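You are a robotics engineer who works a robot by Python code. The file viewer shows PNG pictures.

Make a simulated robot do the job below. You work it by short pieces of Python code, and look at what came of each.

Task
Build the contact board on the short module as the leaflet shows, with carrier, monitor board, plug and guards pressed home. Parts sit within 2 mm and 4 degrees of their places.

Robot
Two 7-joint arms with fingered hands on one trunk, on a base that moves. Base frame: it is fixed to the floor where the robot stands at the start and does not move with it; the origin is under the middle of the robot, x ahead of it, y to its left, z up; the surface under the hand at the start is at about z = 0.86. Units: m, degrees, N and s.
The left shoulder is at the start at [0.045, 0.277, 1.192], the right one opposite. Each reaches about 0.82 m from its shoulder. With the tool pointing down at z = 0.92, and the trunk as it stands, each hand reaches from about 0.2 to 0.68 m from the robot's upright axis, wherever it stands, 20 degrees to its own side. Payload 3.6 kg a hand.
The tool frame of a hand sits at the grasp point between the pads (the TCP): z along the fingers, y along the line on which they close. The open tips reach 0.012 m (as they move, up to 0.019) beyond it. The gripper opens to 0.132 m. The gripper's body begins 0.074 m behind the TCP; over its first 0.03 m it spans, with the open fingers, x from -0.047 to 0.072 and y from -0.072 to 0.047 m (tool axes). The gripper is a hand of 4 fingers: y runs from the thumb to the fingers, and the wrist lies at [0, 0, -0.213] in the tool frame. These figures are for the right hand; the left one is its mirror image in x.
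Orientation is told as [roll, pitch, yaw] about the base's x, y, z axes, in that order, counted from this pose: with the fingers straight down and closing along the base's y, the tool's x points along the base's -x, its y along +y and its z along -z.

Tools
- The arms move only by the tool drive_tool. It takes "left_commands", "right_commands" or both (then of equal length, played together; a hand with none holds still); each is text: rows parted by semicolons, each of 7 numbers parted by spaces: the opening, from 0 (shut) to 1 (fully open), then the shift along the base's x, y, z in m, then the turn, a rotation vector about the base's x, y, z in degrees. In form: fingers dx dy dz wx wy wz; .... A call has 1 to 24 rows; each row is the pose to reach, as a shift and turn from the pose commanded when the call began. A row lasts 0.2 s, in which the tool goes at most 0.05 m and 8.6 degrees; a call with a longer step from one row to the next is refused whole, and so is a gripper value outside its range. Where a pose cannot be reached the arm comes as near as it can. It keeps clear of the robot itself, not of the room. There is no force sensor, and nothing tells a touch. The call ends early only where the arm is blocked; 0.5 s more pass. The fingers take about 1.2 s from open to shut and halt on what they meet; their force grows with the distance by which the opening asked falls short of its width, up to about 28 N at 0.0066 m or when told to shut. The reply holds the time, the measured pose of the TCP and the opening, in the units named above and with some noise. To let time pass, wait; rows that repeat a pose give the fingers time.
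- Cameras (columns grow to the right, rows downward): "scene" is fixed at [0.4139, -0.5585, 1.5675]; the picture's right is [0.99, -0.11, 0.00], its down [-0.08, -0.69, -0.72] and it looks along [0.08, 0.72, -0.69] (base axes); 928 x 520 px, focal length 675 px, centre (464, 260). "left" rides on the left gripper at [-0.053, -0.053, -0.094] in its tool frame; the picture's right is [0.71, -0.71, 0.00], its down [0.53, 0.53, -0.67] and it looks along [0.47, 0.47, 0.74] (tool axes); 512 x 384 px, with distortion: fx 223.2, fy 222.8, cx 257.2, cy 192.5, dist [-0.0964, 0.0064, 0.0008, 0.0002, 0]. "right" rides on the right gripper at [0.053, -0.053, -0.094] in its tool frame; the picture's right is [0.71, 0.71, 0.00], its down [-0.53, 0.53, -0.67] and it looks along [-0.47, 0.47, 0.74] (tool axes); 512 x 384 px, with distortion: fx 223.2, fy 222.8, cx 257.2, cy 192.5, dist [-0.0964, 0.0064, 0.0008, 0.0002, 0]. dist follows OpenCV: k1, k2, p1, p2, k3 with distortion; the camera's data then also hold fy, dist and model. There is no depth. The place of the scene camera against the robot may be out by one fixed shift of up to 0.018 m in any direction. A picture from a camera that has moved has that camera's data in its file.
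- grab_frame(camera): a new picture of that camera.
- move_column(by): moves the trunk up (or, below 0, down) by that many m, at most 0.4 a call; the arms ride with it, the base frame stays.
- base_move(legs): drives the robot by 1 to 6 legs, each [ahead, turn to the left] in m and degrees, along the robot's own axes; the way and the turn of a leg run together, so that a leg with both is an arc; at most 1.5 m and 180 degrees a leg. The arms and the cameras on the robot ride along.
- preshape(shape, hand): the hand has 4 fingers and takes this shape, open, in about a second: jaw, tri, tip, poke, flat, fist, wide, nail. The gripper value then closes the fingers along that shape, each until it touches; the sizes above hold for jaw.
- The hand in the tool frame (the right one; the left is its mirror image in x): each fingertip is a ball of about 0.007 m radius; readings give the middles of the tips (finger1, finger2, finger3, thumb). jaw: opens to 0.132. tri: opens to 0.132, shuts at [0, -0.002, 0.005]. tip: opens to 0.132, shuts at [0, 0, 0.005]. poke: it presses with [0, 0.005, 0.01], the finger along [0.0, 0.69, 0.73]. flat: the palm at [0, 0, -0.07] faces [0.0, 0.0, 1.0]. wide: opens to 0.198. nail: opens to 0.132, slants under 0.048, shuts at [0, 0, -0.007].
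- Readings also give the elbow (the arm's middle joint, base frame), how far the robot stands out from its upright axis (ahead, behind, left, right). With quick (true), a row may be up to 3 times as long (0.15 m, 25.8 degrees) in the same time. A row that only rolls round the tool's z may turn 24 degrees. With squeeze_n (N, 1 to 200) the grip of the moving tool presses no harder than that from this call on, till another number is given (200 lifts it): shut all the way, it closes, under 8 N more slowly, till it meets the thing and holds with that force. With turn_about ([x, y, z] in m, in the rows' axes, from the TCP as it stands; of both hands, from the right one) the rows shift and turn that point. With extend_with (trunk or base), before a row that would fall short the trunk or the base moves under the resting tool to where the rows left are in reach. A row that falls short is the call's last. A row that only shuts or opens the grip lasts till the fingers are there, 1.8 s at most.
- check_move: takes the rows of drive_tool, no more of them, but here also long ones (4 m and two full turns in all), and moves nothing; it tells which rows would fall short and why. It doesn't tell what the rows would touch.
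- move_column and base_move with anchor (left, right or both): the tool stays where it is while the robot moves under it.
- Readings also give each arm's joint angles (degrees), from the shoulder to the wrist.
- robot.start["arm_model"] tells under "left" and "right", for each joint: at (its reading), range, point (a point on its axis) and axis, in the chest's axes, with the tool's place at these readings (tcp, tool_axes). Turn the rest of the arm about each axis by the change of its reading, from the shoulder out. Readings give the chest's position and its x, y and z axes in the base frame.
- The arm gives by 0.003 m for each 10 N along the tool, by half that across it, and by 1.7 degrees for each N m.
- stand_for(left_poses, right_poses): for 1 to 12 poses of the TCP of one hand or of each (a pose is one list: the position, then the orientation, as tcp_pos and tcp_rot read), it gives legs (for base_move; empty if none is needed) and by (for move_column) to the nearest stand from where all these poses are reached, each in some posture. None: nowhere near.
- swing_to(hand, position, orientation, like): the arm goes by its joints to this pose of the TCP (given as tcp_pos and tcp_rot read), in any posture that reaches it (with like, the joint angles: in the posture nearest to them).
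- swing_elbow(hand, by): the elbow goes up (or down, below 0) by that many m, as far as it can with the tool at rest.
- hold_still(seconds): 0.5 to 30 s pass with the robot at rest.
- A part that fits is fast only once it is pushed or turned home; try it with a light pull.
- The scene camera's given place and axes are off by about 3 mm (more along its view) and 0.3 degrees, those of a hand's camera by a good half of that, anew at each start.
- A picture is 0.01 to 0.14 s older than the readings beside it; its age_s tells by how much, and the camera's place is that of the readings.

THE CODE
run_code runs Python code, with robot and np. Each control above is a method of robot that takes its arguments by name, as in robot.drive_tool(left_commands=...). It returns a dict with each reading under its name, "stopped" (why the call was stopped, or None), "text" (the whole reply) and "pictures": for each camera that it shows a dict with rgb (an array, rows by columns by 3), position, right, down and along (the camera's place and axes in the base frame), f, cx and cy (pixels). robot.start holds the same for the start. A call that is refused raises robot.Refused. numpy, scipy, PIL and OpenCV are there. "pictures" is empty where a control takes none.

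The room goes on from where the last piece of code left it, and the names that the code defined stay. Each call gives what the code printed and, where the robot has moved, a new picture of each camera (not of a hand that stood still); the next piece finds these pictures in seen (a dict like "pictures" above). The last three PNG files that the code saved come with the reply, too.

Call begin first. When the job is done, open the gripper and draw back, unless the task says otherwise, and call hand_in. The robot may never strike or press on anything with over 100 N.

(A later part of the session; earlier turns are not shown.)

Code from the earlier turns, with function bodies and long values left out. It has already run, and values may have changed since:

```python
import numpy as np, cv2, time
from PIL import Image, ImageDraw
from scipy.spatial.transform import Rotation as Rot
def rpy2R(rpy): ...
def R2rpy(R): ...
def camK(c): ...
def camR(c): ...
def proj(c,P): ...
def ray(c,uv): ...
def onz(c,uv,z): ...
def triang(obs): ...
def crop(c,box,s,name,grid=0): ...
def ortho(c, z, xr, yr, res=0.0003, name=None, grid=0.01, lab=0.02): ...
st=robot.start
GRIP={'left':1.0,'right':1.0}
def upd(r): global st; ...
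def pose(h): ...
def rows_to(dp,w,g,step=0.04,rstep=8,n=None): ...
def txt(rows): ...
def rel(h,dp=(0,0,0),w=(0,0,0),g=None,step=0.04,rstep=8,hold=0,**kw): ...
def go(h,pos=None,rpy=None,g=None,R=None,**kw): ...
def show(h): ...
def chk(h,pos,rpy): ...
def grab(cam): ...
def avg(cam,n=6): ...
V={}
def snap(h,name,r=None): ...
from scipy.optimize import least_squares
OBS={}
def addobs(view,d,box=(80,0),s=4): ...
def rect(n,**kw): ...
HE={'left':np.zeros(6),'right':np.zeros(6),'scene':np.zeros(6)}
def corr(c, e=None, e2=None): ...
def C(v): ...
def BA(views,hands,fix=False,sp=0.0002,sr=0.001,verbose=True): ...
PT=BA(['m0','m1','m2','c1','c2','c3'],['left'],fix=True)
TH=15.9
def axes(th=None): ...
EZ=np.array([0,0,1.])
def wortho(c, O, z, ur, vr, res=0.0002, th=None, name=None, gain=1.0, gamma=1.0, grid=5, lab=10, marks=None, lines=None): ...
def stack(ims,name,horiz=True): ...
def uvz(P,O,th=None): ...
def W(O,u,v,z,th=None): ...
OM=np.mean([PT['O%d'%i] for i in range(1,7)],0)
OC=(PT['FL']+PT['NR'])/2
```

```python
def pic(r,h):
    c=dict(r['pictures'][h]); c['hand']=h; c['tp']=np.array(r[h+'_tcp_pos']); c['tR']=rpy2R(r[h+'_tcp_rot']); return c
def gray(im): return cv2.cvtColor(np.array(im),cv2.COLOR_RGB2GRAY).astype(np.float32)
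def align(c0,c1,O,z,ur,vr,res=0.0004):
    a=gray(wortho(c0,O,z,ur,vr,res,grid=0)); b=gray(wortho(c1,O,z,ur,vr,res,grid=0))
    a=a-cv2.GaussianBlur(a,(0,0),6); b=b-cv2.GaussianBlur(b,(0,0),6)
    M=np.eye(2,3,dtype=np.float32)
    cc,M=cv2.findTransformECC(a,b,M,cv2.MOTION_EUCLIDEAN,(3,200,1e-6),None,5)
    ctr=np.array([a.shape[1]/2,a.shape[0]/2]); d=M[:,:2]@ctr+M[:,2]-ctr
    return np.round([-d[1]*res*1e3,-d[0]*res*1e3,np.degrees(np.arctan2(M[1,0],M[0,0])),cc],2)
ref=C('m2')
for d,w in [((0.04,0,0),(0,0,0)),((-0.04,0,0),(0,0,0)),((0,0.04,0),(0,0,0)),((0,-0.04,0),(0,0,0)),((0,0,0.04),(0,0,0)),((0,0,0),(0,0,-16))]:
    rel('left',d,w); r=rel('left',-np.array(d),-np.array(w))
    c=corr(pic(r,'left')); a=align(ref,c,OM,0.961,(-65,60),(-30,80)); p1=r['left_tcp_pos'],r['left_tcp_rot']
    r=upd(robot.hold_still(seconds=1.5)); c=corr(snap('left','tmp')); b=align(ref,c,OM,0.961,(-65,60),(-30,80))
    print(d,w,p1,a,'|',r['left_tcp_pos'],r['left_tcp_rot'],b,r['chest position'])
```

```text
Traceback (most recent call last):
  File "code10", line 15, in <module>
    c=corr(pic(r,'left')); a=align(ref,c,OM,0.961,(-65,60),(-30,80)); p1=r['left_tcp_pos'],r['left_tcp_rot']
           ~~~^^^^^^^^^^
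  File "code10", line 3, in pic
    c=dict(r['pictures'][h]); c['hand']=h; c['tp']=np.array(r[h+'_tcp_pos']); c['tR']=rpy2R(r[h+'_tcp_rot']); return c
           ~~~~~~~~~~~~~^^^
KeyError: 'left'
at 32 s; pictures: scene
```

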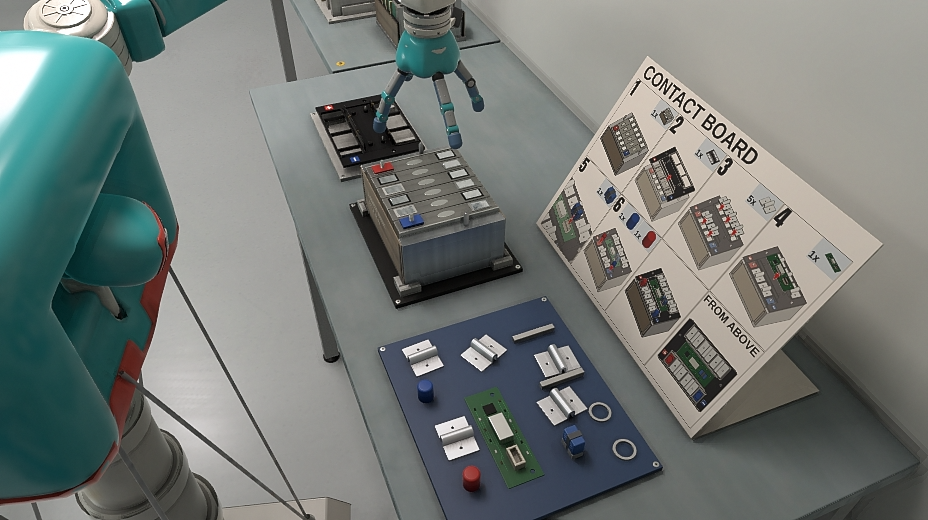

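```python
for d,w in [((0.04,0,0),(0,0,0)),((-0.04,0,0),(0,0,0)),((0,0.04,0),(0,0,0)),((0,-0.04,0),(0,0,0)),((0,0,0.04),(0,0,0)),((0,0,0),(0,0,-16))]:
    rel('left',d,w); r=rel('left',-np.array(d),-np.array(w))
    c=corr(snap('left','tmp')); a=align(ref,c,OM,0.961,(-65,60),(-30,80)); p1=r['left_tcp_pos'],r['left_tcp_rot']; ag=c['age_s']
    r=upd(robot.hold_still(seconds=1.5)); c=corr(snap('left','tmp')); b=align(ref,c,OM,0.961,(-65,60),(-30,80))
    print(d,w,p1,a,ag,'|',r['left_tcp_pos'],r['left_tcp_rot'],b,r['chest position'])
```

```text
(0.04, 0, 0) (0, 0, 0) ([0.4679, 0.2853, 1.0608], [0.4, -0.2, 106.0]) [-0.19 -0.44 -0.09  0.95] 0.022 | [0.4677, 0.2852, 1.0608] [0.4, -0.2, 106.0] [-0.26 -0.44 -0.1   0.94] [0.0055, -0.0008, 1.1758]
(-0.04, 0, 0) (0, 0, 0) ([0.4703, 0.2817, 1.06], [0.5, -0.4, 105.9]) [0.96 0.74 0.02 0.96] 0.041 | [0.4699, 0.2817, 1.0602] [0.3, -0.3, 106.0] [ 0.51 -0.57  0.    0.96] [0.0055, -0.0008, 1.1758]
(0, 0.04, 0) (0, 0, 0) ([0.468, 0.2835, 1.0613], [0.3, -0.4, 106.0]) [ 1.02 -0.52 -0.06  0.98] 0.027 | [0.4683, 0.2834, 1.0612] [0.3, -0.3, 106.0] [ 1.07 -0.16 -0.06  0.96] [0.0055, -0.0008, 1.1758]
(0, -0.04, 0) (0, 0, 0) ([0.4699, 0.2864, 1.0591], [0.3, -0.3, 105.9]) [ 1.28 -0.27  0.    0.96] 0.03 | [0.4695, 0.2864, 1.0594] [0.3, -0.4, 106.0] [ 1.26 -0.67 -0.02  0.95] [0.0051, -0.0003, 1.1718]
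(0, 0, 0.04) (0, 0, 0) ([0.4713, 0.2858, 1.0604], [0.3, -0.4, 105.9]) [ 0.98 -0.83 -0.01  0.97] 0.016 | [0.4712, 0.2861, 1.0608] [0.3, -0.3, 106.0] [ 1.15 -0.71 -0.02  0.96] [0.0051, -0.0003, 1.1718]
(0, 0, 0) (0, 0, -16) ([0.4684, 0.2854, 1.0605], [0.1, -0.2, 106.0]) [-0.12 -1.06  0.06  0.96] 0.018 | [0.4681, 0.2855, 1.0607] [0.1, -0.2, 106.0] [-0.03 -1.07  0.03  0.96] [0.0051, -0.0003, 1.1718]
at 50 s; pictures: scene
```

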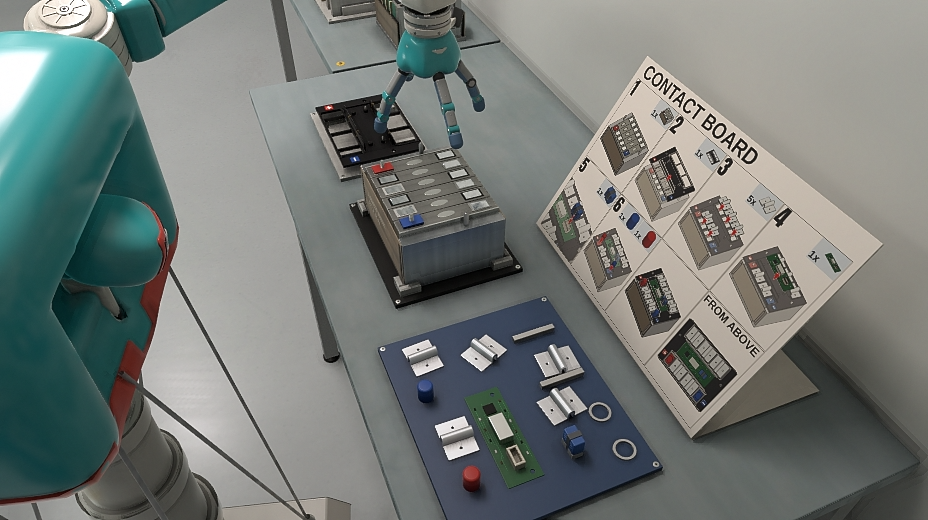

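```python
p0=pose('left')[0]; cum=np.zeros(3)
for d in [(1,0,0)]*4+[(-1,0,0)]*4+[(0,1,0)]*4+[(0,-1,0)]*4+[(0,0,-1)]*4+[(0,0,1)]*4:
    d=np.array(d)/1e3; cum+=d
    r=rel('left',d)
    print(np.round(cum*1e3,1),np.round((pose('left')[0]-p0)*1e3,1),r['left_tcp_rot'],r['time'],r['chest position'])
```

```text
[1. 0. 0.] [ 0.8  0.  -0.7] [0.1, -0.2, 106.0] 50.3 [0.0051, -0.0003, 1.1718]
[2. 0. 0.] [ 2.8 -0.7 -1.7] [0.1, -0.2, 106.0] 50.8 [0.0051, -0.0003, 1.1718]
[3. 0. 0.] [ 2.9 -0.6 -1.6] [0.1, -0.2, 106.0] 51.0 [0.0051, -0.0003, 1.1718]
[4. 0. 0.] [ 4.9 -1.5  0.7] [0.1, -0.2, 106.0] 51.4 [0.0051, -0.0003, 1.1718]
[3. 0. 0.] [ 4.8 -0.8 -1.3] [0.1, -0.2, 106.0] 51.9 [0.0051, -0.0003, 1.1718]
[2. 0. 0.] [ 3.3 -0.9 -1.1] [0.1, -0.2, 106.0] 52.5 [0.005, -0.0003, 1.1718]
[1. 0. 0.] [ 3.1 -0.7 -0.8] [0.1, -0.2, 106.0] 52.9 [0.0051, -0.0003, 1.1718]
[0. 0. 0.] [ 0.8 -0.6  1.2] [0.1, -0.2, 105.9] 53.4 [0.0051, -0.0003, 1.1718]
[0. 1. 0.] [0.9 0.2 0.9] [0.1, -0.2, 106.0] 53.9 [0.0051, -0.0003, 1.1718]
[0. 2. 0.] [ 0.2  1.7 -0.9] [0.1, -0.2, 106.0] 54.5 [0.0051, -0.0003, 1.1718]
[0. 3. 0.] [-0.6  3.3 -0.1] [0.1, -0.2, 106.0] 55.0 [0.0051, -0.0002, 1.1718]
[0. 4. 0.] [-0.7  3.2 -0.1] [0.1, -0.2, 106.0] 55.3 [0.0051, -0.0003, 1.1718]
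[0. 3. 0.] [-0.7  3.3 -0.1] [0.1, -0.2, 106.0] 55.6 [0.0051, -0.0003, 1.1718]
[0. 2. 0.] [ 0.7  2.  -0.7] [0.1, -0.2, 106.0] 56.2 [0.0051, -0.0003, 1.1718]
[0. 1. 0.] [ 0.2  1.3 -0.5] [0.1, -0.2, 106.0] 56.9 [0.0051, -0.0003, 1.1718]
[0. 0. 0.] [ 1.6  0.6 -0.6] [0.1, -0.2, 106.0] 57.4 [0.0051, -0.0003, 1.1718]
[ 0.  0. -1.] [-0.2 -0.4 -1.6] [0.1, -0.2, 106.0] 58.1 [0.0051, -0.0003, 1.1718]
[ 0.  0. -2.] [ 1.5  0.3 -3.2] [0.1, -0.2, 106.0] 58.5 [0.0051, -0.0003, 1.1718]
[ 0.  0. -3.] [ 1.3 -0.2 -4.2] [0.1, -0.2, 106.0] 58.9 [0.0051, -0.0003, 1.1718]
[ 0.  0. -4.] [ 1.  -0.6 -5. ] [0.1, -0.2, 106.0] 59.3 [0.0051, -0.0003, 1.1718]
[ 0.  0. -3.] [ 0.8 -0.6 -4.6] [0.1, -0.2, 106.0] 59.8 [0.0051, -0.0003, 1.1718]
[ 0.  0. -2.] [ 0.7 -0.6 -4.5] [0.1, -0.2, 106.0] 60.1 [0.0051, -0.0003, 1.1718]
[ 0.  0. -1.] [ 1.2 -1.4 -3.5] [0.1, -0.2, 106.0] 60.5 [0.0051, -0.0003, 1.1718]
[0. 0. 0.] [ 1.8 -1.  -0.6] [0.1, -0.2, 106.0] 60.9 [0.0051, -0.0003, 1.1718]
at 61 s; pictures: scene
```

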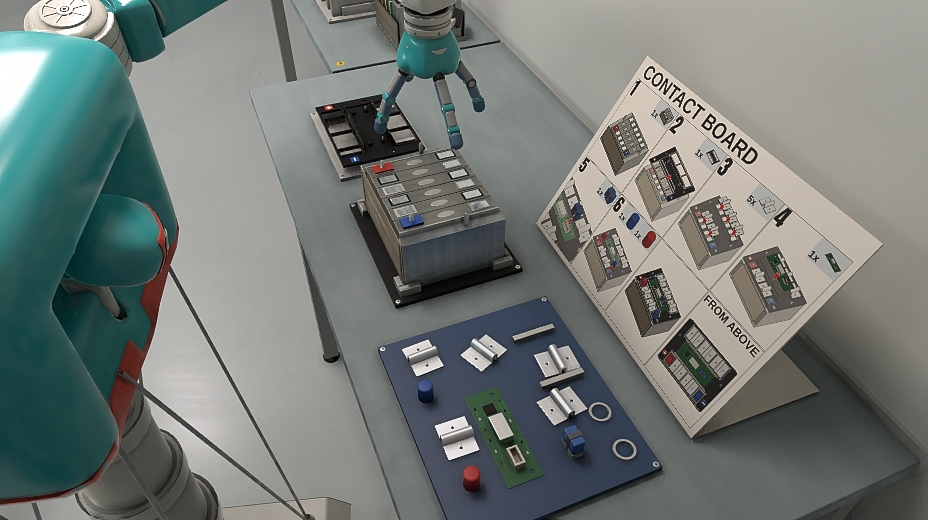

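```python
CMD={h:list(pose(h)) for h in ('left','right')}
def resync(h): CMD[h]=list(pose(h))
def rel(h,dp=(0,0,0),w=(0,0,0),g=None,step=0.04,rstep=8,hold=0,learn=0.0,**kw):
    if g is not None: GRIP[h]=g
    dp=np.array(dp,float); w=np.array(w,float)
    n=max(1,int(np.ceil(np.linalg.norm(dp)/step-1e-9)),int(np.ceil(np.linalg.norm(w)/rstep-1e-9)))
    k=int(np.ceil((n+hold)/24))
    for j in range(k):
        rows=rows_to(dp/k,w/k,GRIP[h],step,rstep)
        if j==k-1: rows=(rows+[rows[-1]]*hold)[:24]
        r=upd(robot.drive_tool(**{h+'_commands':txt(rows)},**kw))
        CMD[h][0]=CMD[h][0]+dp/k; CMD[h][1]=Rot.from_rotvec(w/k,degrees=True).as_matrix()@CMD[h][1]
        if r.get('stopped'):
            print(r['text'][:600]); resync(h); return r
    p,R=pose(h)
    if learn:
        if np.linalg.norm(p-CMD[h][0])>0.008: print('LARGE ERR',p-CMD[h][0], r['text'][:300]); resync(h)
        CMD[h][0]=CMD[h][0]+learn*(p-CMD[h][0])
        CMD[h][1]=Rot.from_rotvec(learn*Rot.from_matrix(R@CMD[h][1].T).as_rotvec()).as_matrix()@CMD[h][1]
    return r
def go(h,pos=None,rpy=None,g=None,R=None,learn=0.3,**kw):
    p,Rc=CMD[h]
    dp=np.zeros(3) if pos is None else np.array(pos,float)-p
    if rpy is not None: R=rpy2R(rpy)
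    w=np.zeros(3) if R is None else Rot.from_matrix(R@Rc.T).as_rotvec(degrees=True)
    return rel(h,dp,w,g,learn=learn,**kw)
def fine(h,pos,rpy=None,R=None,tol=0.0006,ztol=0.001,n=6,**kw):
    for i in range(n):
        r=go(h,pos,rpy,R=R,learn=0.45,**kw); e=pose(h)[0]-pos
        if r.get('stopped') or (np.linalg.norm(e[:2])<tol and abs(e[2])<ztol): break
    print('fine',i+1,'err mm',np.round(e*1e3,1)); return r
def grip(h,g,**kw):
    r=rel(h,g=g,**kw); print('width',r[h+'_grip_width'],r[h+'_fingertips']); return r
def wid(w): return w/0.132
go('left',(0.40,0.42,1.06),(0,0,16))
go('left',W(OC,0,0,1.0),(0,0,-74.1),g=wid(0.075))
fine('left',W(OC,0,0,0.93),(0,0,-74.1)); show('left'); print(st['left_fingertips'])
c=corr(snap('left','c4'))
wortho(c,OC,0.8835,(-85,85),(-115,115),name='a.png',gamma=0.6,marks=[(20.4,93.1),(20.4,-91.5),(-51,-92.3),(-50.3,93.2),(75.1,104.4)])
```

```text
fine 6 err mm [ 0.1  0.1 -0.8]
left t=71.0 [0.3673, 0.543, 0.9292] [0.1, 0.1, -74.3] w 0.0746 J [54.5, 100.9, -70.9, 103.0, -80.7, 68.7, -149.6]
[[-0.0949, 0.0003, -0.0092], [-0.0001, 0.0439, 0.0054], [0.0947, 0.0001, -0.0082], [0.0003, -0.0435, 0.005]]
at 71 s; pictures: scene, left, a.png
```

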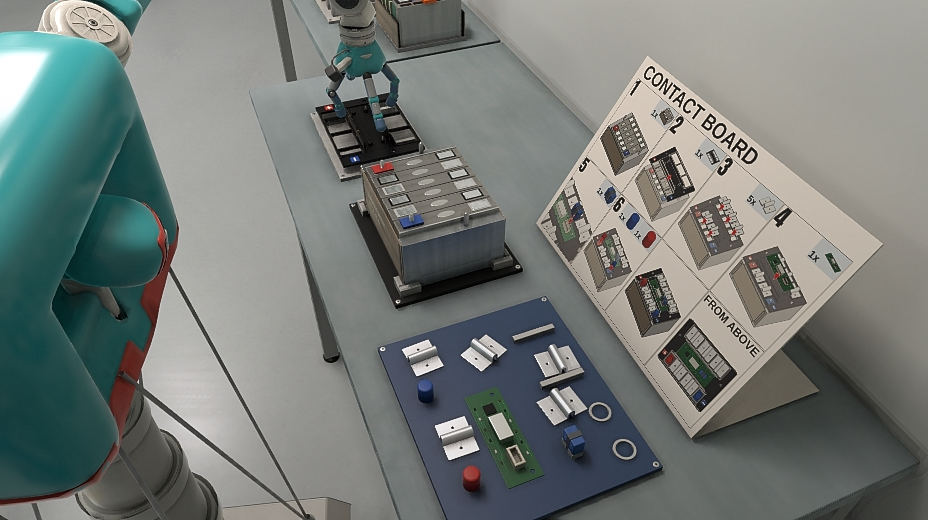

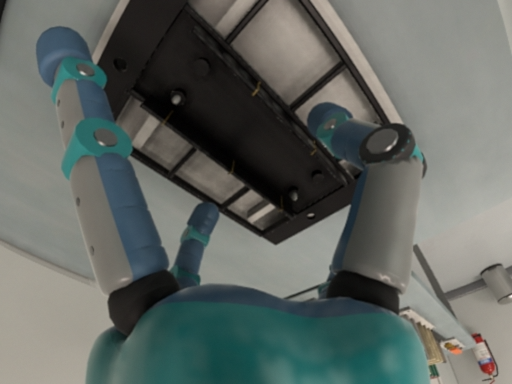

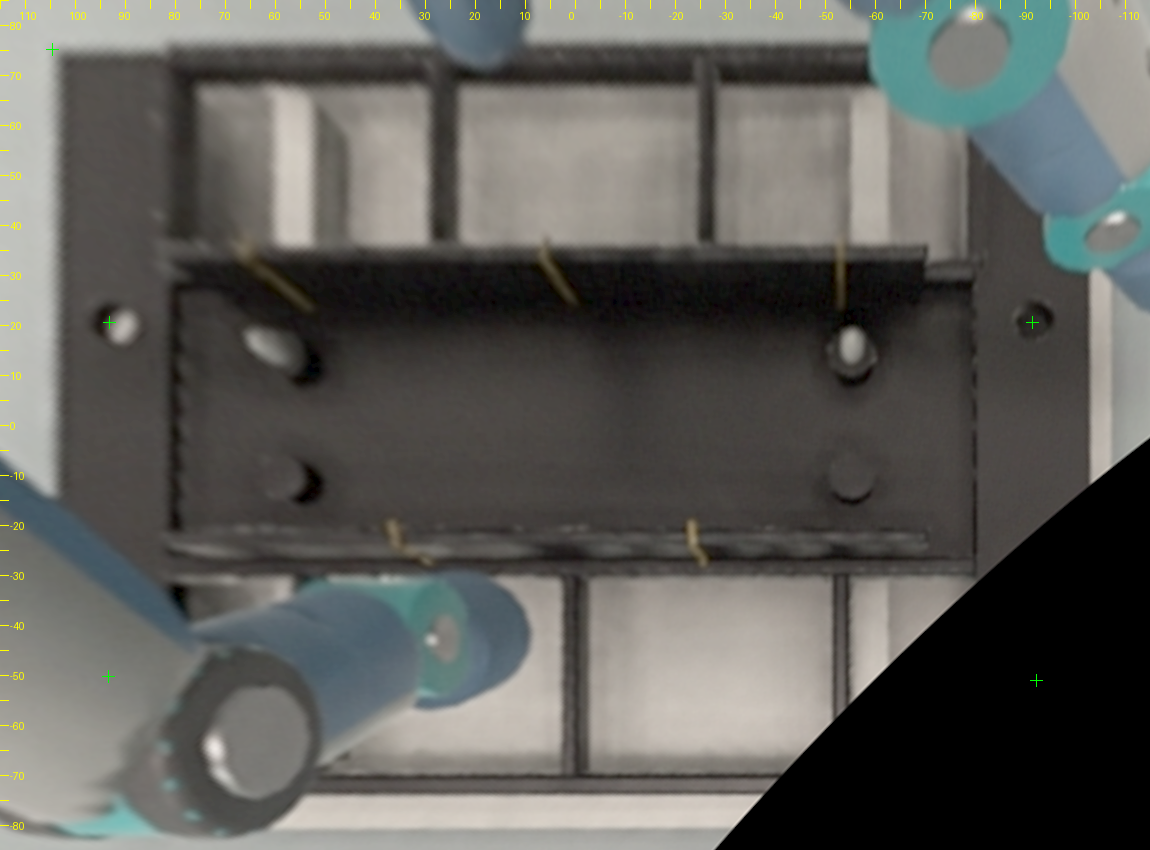

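```python
go('left',W(OC,0,0,0.908),(0,0,-74.1),step=0.01)
fine('left',W(OC,0,0,0.8990),(0,0,-74.1),n=4); show('left')
c=corr(snap('left','c5'))
grip('left',0,squeeze_n=15); show('left')
c=corr(snap('left','c6'))
wortho(c,OC,0.8825,(-85,85),(-115,115),name='a.png',gamma=0.6,marks=[(20.4,93.1),(20.4,-91.5),(-51,-92.3),(-50.3,93.2),(75.1,104.4)])
crop(c,(80,0,430,300),4,'b.png',20)
```

```text
fine 3 err mm [-0.  -0.3  0.6]
left t=73.5 [0.3672, 0.5426, 0.8996] [0.1, 0.2, -73.8] w 0.075 J [51.8, 98.5, -72.1, 101.9, -82.8, 65.2, -148.6]
width 0.0511 [[-0.0949, 0.0003, -0.0092], [0.0001, 0.0342, 0.0054], [0.0947, 0.0001, -0.0082], [0.0, -0.0324, 0.0055]]
left t=75.0 [0.3669, 0.5421, 0.9] [0.0, 0.1, -73.8] w 0.0511 J [51.9, 98.5, -72.1, 101.9, -82.7, 65.4, -148.6]
at 75 s; pictures: scene, left, a.png, b.png
```

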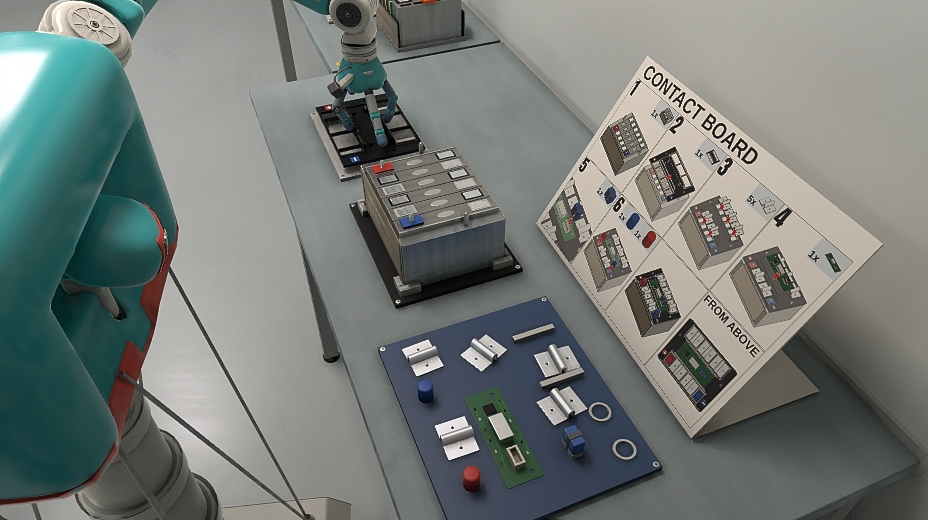

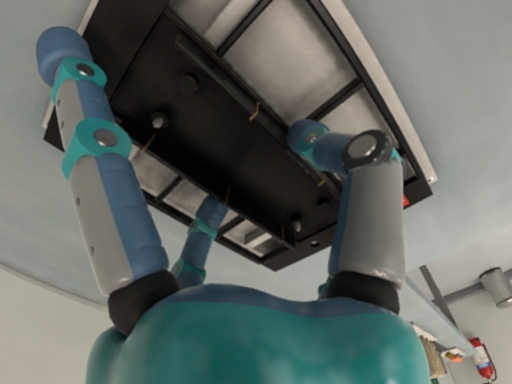

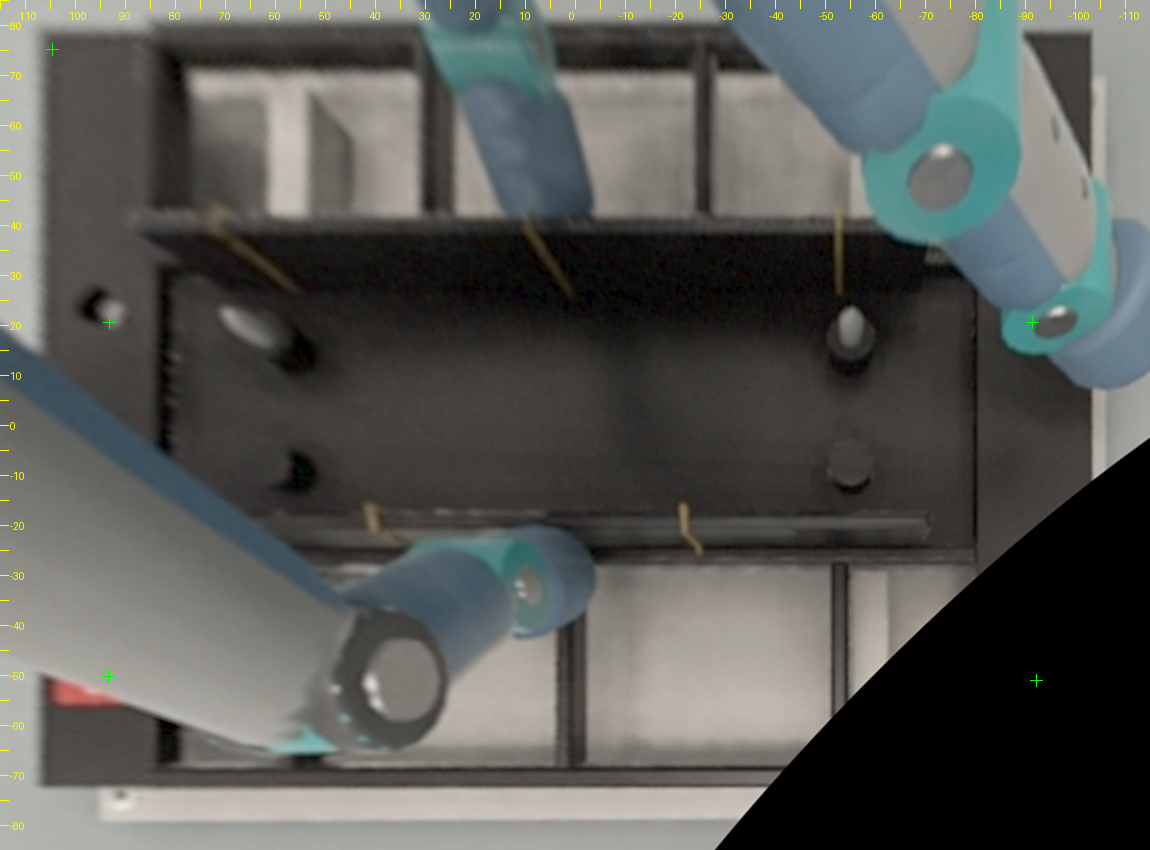

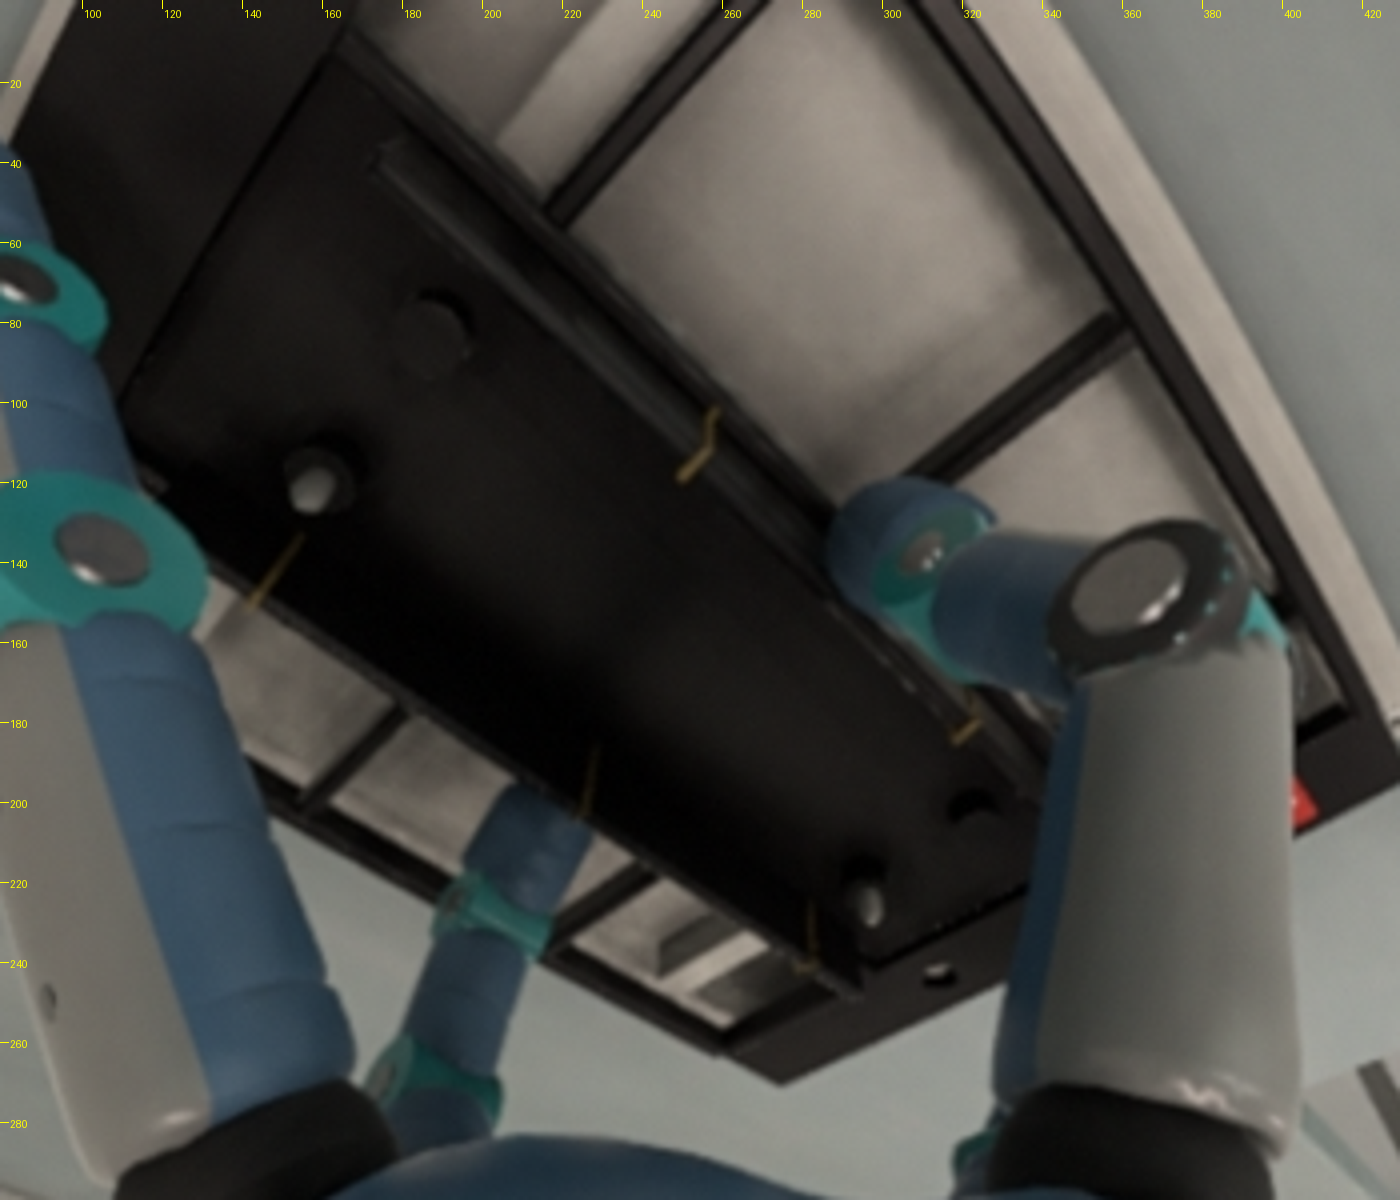

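```python
rel('left',(0,0,0.02),step=0.007)
go('left',W(OC,0,0,1.02),(0,0,-74.1),step=0.02); show('left')
c=corr(snap('left','c7'))
crop(C('c5'),(30,0,450,300),3.5,'a.png',20)
crop(c,(30,0,450,300),3.5,'b.png',20)
```

```text
left t=77.8 [0.3677, 0.543, 1.019] [0.2, 0.1, -73.8] w 0.0491 J [60.2, 105.3, -63.3, 102.5, -75.3, 81.9, -150.8]
at 78 s; pictures: scene, left, a.png, b.png
```

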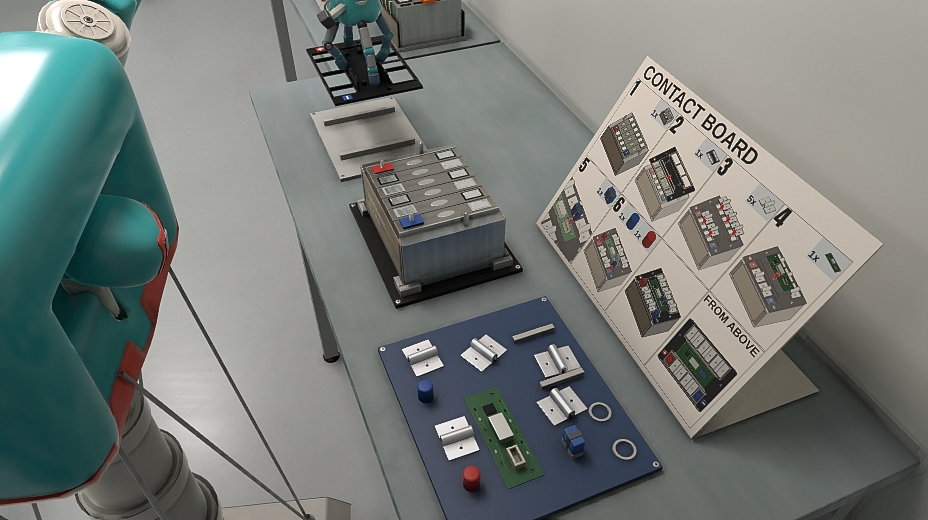

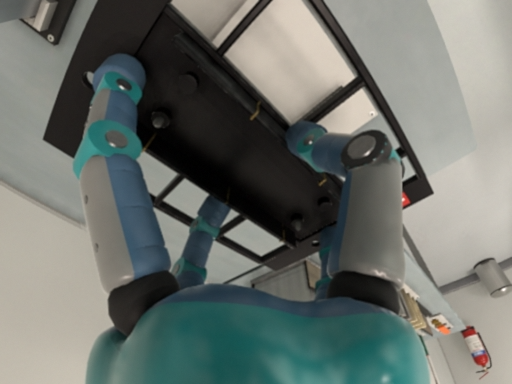

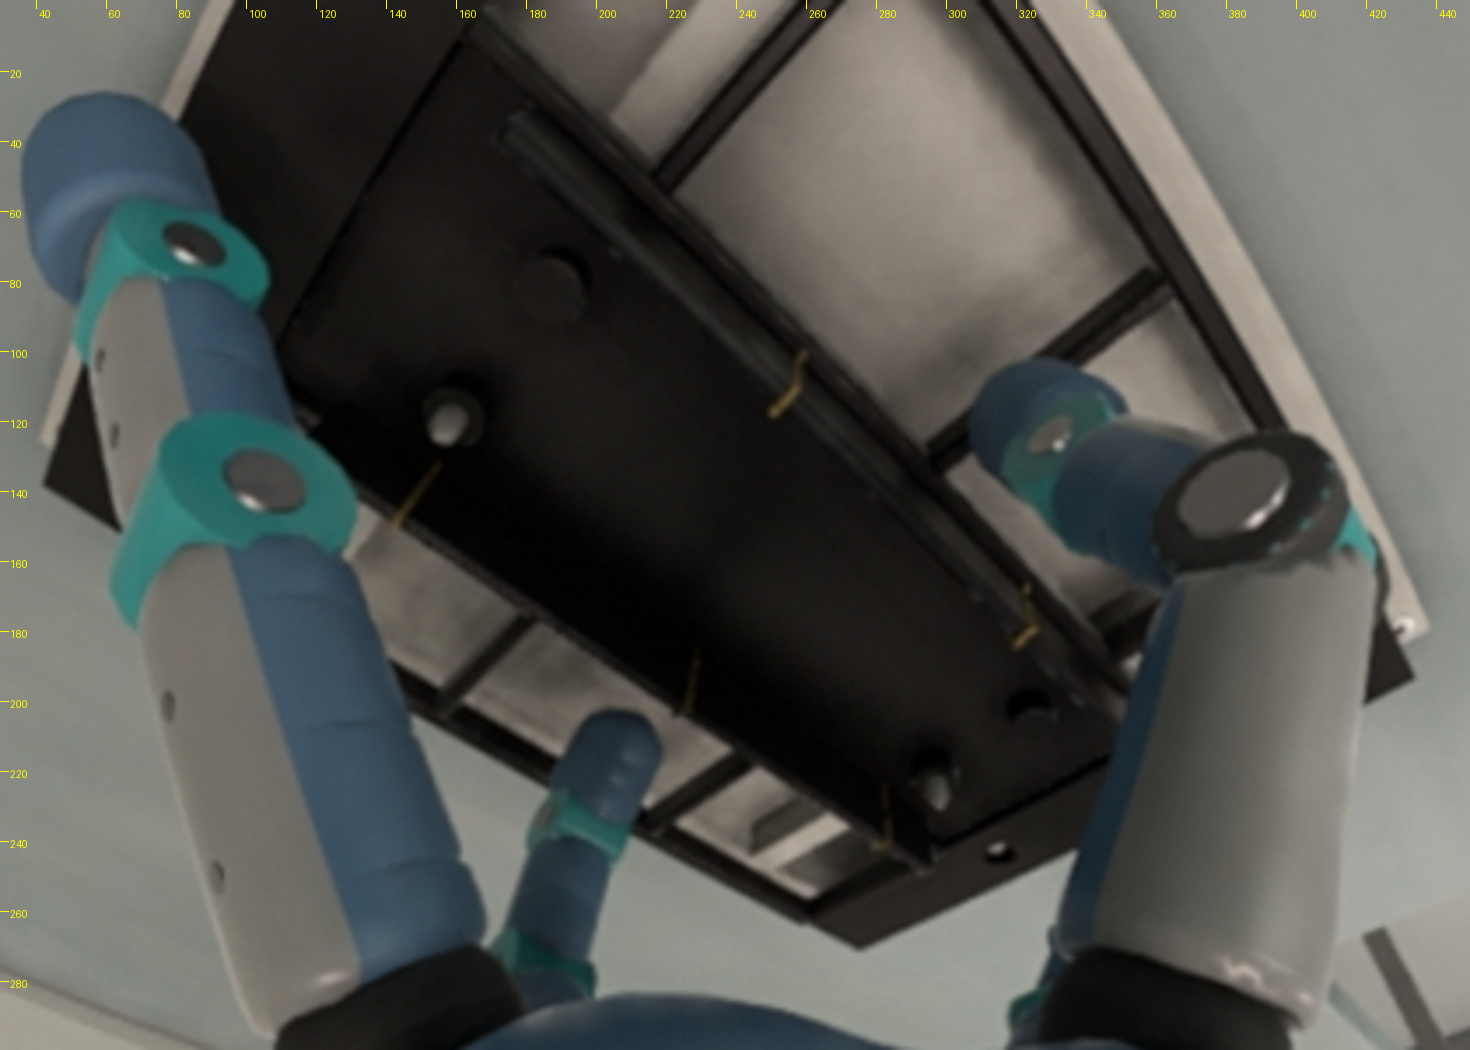

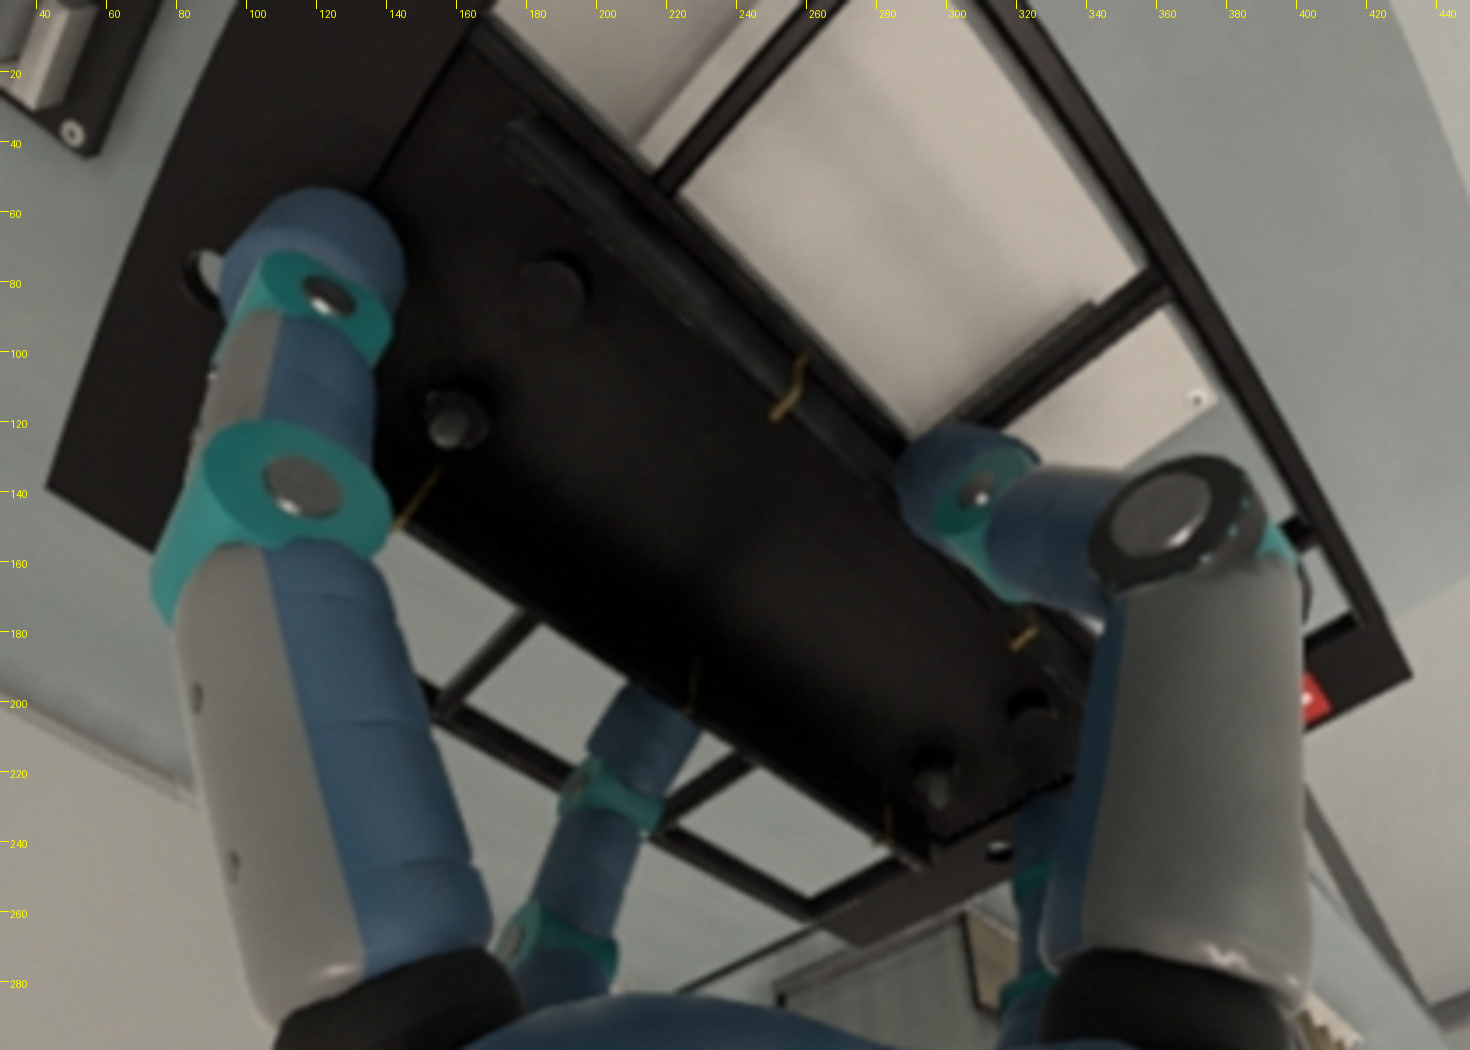

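```python
print(st['left_fingertips'])
r=upd(robot.hold_still(seconds=1.5)); print(r['left_fingertips'], r['left_grip_width'])
c=corr(snap('left','c7'))
addobs('c5',dict(FR=(43,484),FL=(860,950),NL=(1415,677),holeL=(1000,853),pinR=(444,432),pinL=(940,803),w1=(771,415),w2=(1014,647)),box=(30,0),s=3.5)
addobs('c7',dict(FR=(45,487),FL=(860,948),NL=(1413,676),holeL=(1000,851),pinR=(446,434),pinL=(940,802),w1=(773,418),w2=(1013,648)),box=(30,0),s=3.5)
CM={'FR':(74.3,-103.7,0),'FL':(74.3,103.7,0),'NL':(-74.3,103.7,0),'holeL':(20,91.8,0),'pinR':(12,-56,8),'pinL':(12,56,8)}
def fitpose(c,obs,model,O0,th0=None,prior=None):
    # model in mm (u,v,z); returns origin, rotation (3x3, columns u,v,z)
    eu,ev=axes(th0); B=np.stack([eu,ev,EZ],1)
    ks=[k for k in obs if k in model]; M=np.array([model[k] for k in ks])/1e3; uv=np.array([obs[k] for k in ks])
    def f(x):
        R=B@Rot.from_rotvec(x[3:]).as_matrix()
        r=((proj(c,O0+B@x[:3]+M@R.T)-uv)/0.4).ravel()
        return r if prior is None else np.concatenate([r,x/prior])
    s=least_squares(f,np.zeros(6),x_scale=0.001)
    print('shift uvz mm',np.round(s.x[:3]*1e3,2),'rot deg',np.round(np.degrees(s.x[3:]),2),'rms px %.2f'%(0.4*np.sqrt((s.fun[:2*len(ks)]**2).mean())))
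    return O0+B@s.x[:3],B@Rot.from_rotvec(s.x[3:]).as_matrix()
def obsof(v): return {k[1]:uv for k,uv in OBS.items() if k[0]==v}
for v in ['c5','c7']:
    O,R=fitpose(C(v),obsof(v),CM,V[v]['tp']-np.array([0,0,0.016])); print(O,V[v]['tp'],R2rpy(V[v]['tR']))
```

```text
[[-0.0758, -0.0002, 0.0039], [0.0001, 0.0317, 0.005], [0.0766, 0.0006, 0.0046], [-0.0002, -0.0305, 0.0055]]
[[-0.0758, -0.0002, 0.0039], [0.0001, 0.0317, 0.005], [0.0766, 0.0006, 0.0046], [-0.0002, -0.0305, 0.0055]] 0.0491
shift uvz mm [1.06 1.41 1.25] rot deg [-0.24 -0.09 -0.02] rms px 0.38
[0.3678 0.5442 0.8848] [0.3672 0.5426 0.8996] [  0.1   0.2 -73.8]
shift uvz mm [1.08 2.3  0.25] rot deg [-0.37 -0.01  0.04] rms px 0.39
[0.3682 0.5456 1.0029] [0.3678 0.5431 1.0186] [  0.2   0.1 -73.8]
at 79 s; pictures: scene
```

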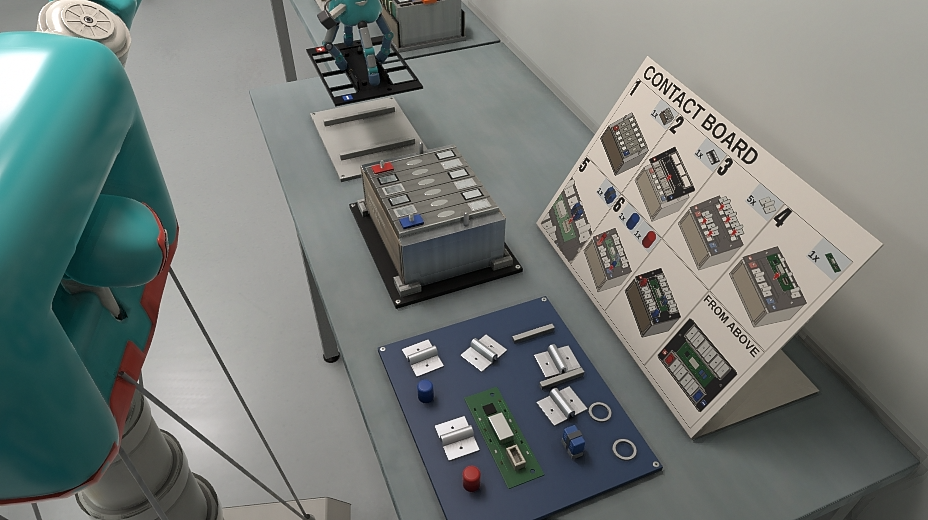

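```python
go('left',W(OM,-1.1,-2.3,1.025),(0,0,-74.1),step=0.025)
fine('left',W(OM,-1.1,-2.3,1.003),(0,0,-74.1),step=0.01); show('left')
upd(robot.hold_still(seconds=0.6))
c=corr(snap('left','c8'))
im=crop(c,(30,0,450,300),3.5,'b.png',20)
def mark(im,c,P,box,s,col=(0,255,0),r=5):
    d=ImageDraw.Draw(im)
    for u,v in proj(c,P):
        X=(u+.5-box[0])*s; Y=(v+.5-box[1])*s
        d.line([(X-r,Y),(X+r,Y)],fill=col); d.line([(X,Y-r),(X,Y+r)],fill=col)
mark(im,c,[PT[k] for k in PT if PT[k][2]>0.92],(30,0),3.5); im.save('b.png')
crop(grab('scene'),(330,90,540,280),6,'a.png',20)
```

```text
fine 6 err mm [-0.9 -0.2 -0.1]
left t=85.8 [0.4602, 0.2451, 1.0029] [-0.2, -0.2, -74.2] w 0.0491 J [77.9, 60.8, -65.7, 103.3, -86.7, 92.0, -105.5]
at 86 s; pictures: scene, left, b.png, a.png
```

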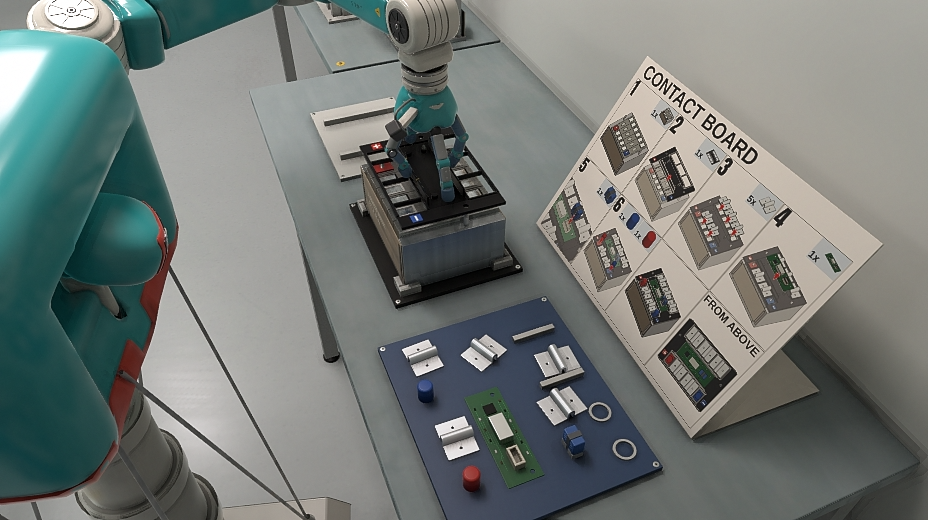

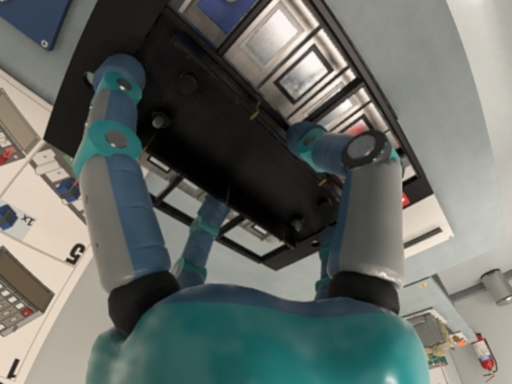

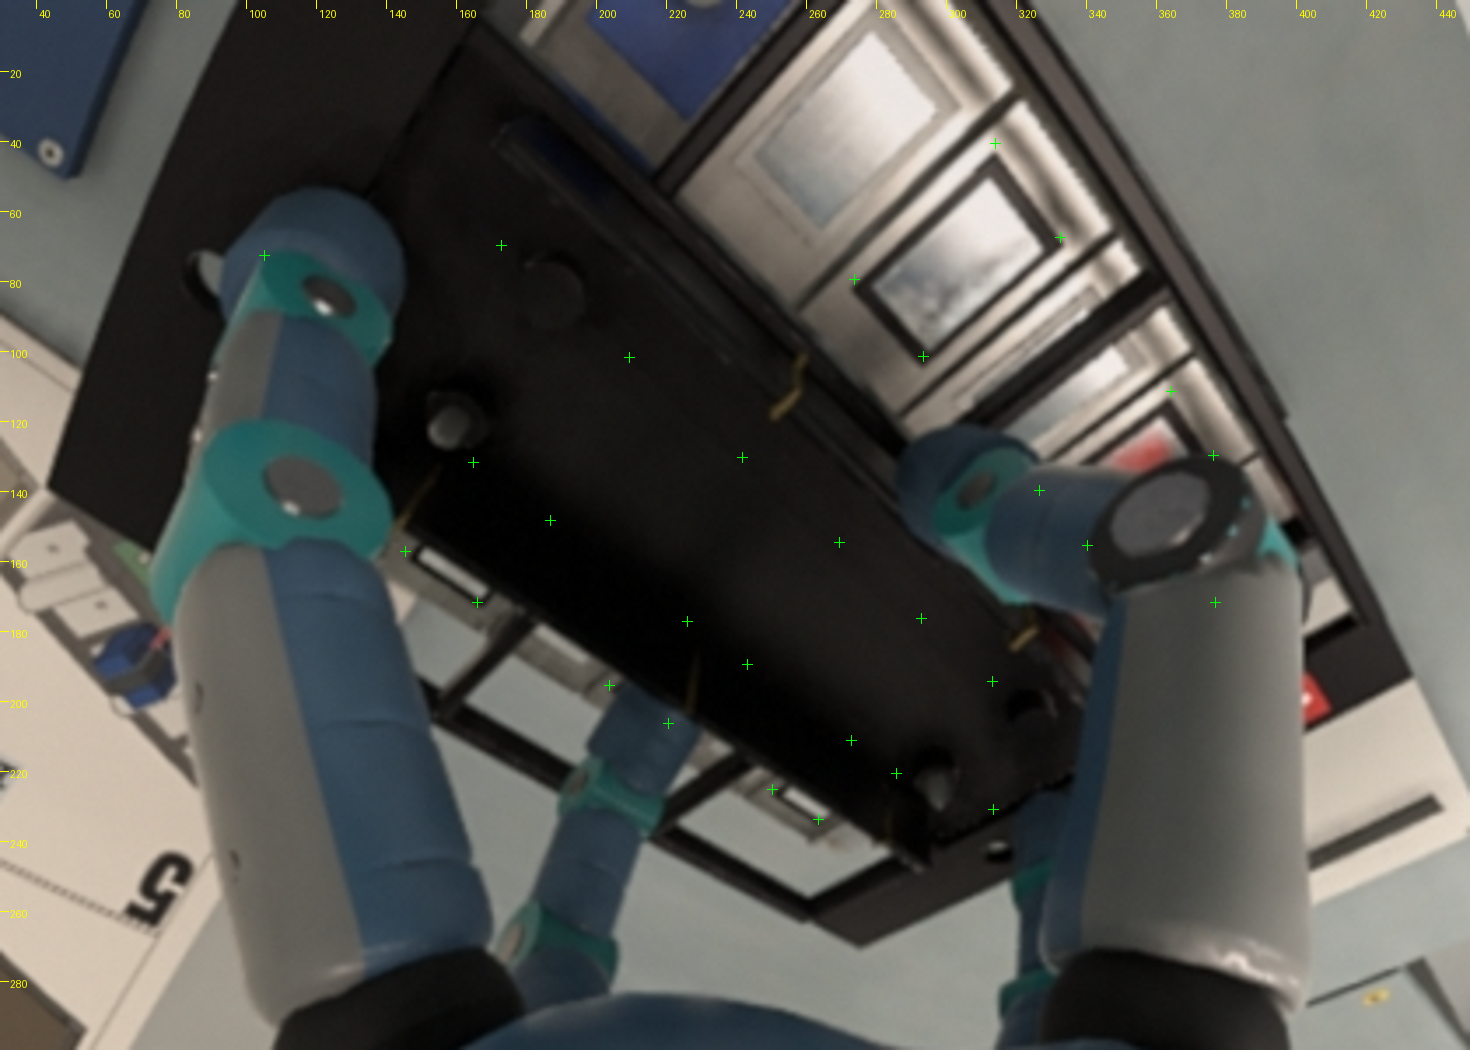

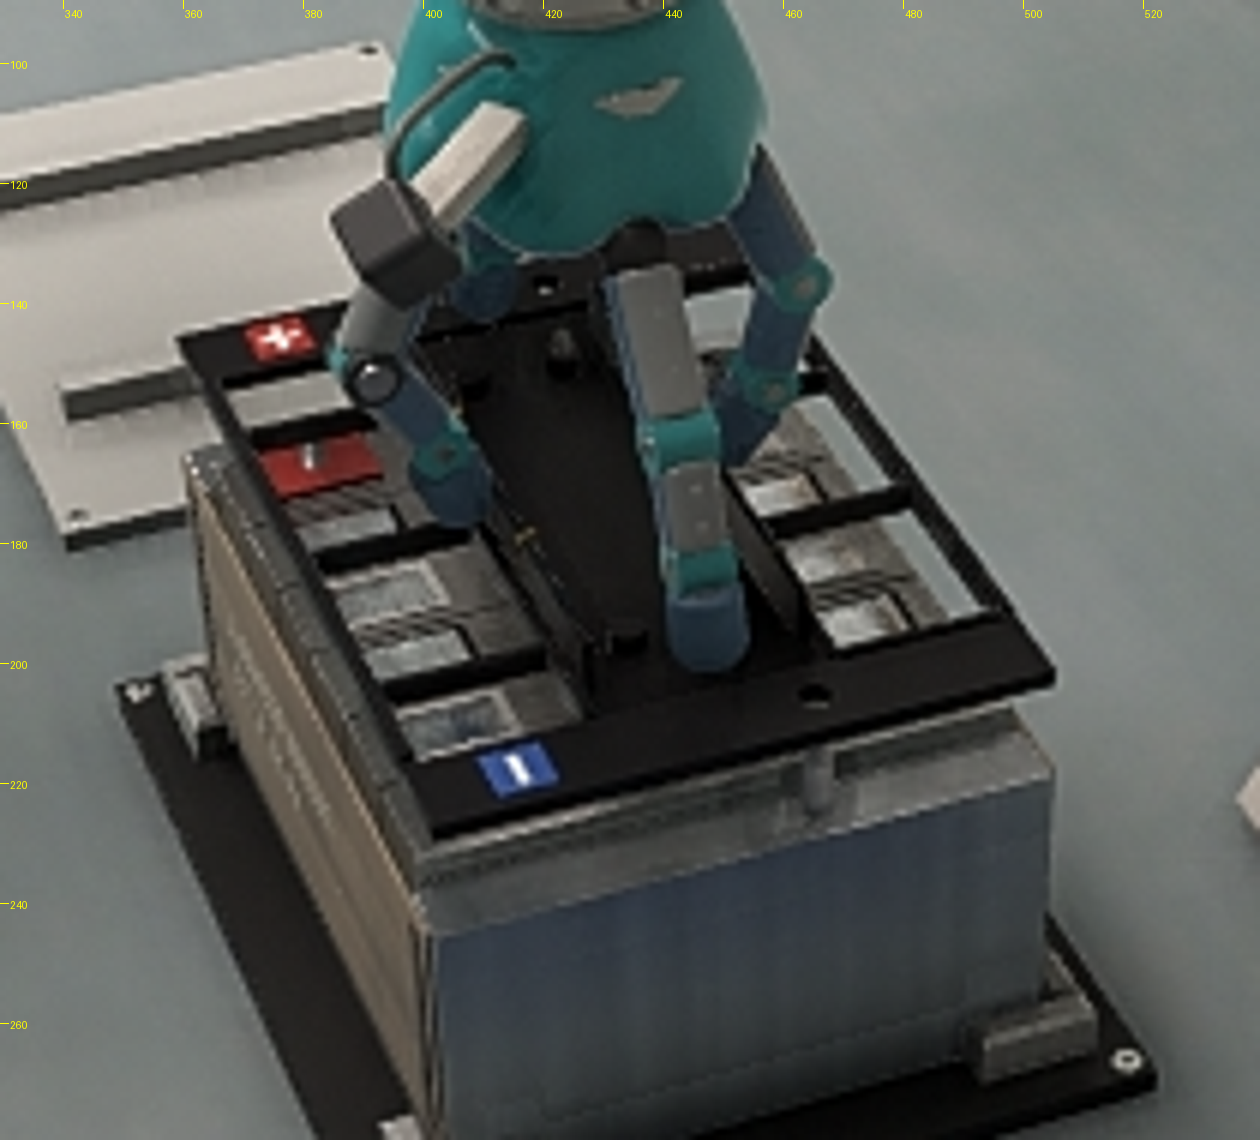

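```python
MM={}
for i in range(1,7):
    v=66.75-26.7*(i-1)
    for row,u in (('F',50.8),('N',-50.8)):
        for cn,(du,dv) in dict(fl=(14.3,8.9),fr=(14.3,-8.9),nl=(-14.3,8.9),nr=(-14.3,-8.9)).items(): MM[row+str(i)+cn]=(u+du,v+dv,0.7)
    MM['O%d'%i]=(0,v,0)
MM['dowL']=(20,91.8,13.5);MM['dowR']=(20,-91.8,13.5);MM['studB']=(-50.5,-66.75,15.3);MM['studR']=(-50.5,66.75,15.3)
addobs('c8',dict(N4nr=(995,152),N4nl=(1064,245),N4fl=(923,366),N4fr=(852,287),N2nr=(1171,397),F5fr=(408,560),F5fl=(479,606),F1fl=(818,823)),box=(30,0),s=3.5)
addobs('c8',dict(FR=(46,487),FL=(860,948),NL=(1413,676),holeL=(1000,852),pinR=(446,434),pinL=(940,802)),box=(30,0),s=3.5)
pr=np.array([.003,.003,.002,.003,.003,.005])
Om,Rm=fitpose(C('c8'),obsof('c8'),MM,OM,prior=pr)
Oc,Rc=fitpose(C('c8'),obsof('c8'),CM,OM+np.array([0,0,0.026]),prior=pr*3)
print(uvz(Oc,Om), st['left_tcp_pos'])
```

```text
shift uvz mm [0.85 0.6  0.54] rot deg [-0.03  0.15  0.08] rms px 0.35
shift uvz mm [0.71 0.35 0.53] rot deg [-0.59  0.24 -0.32] rms px 0.38
[ -0.1377  -0.2431 987.2851] [0.4598, 0.2452, 1.0028]
at 86 s; pictures: none, as the robot has not moved
```

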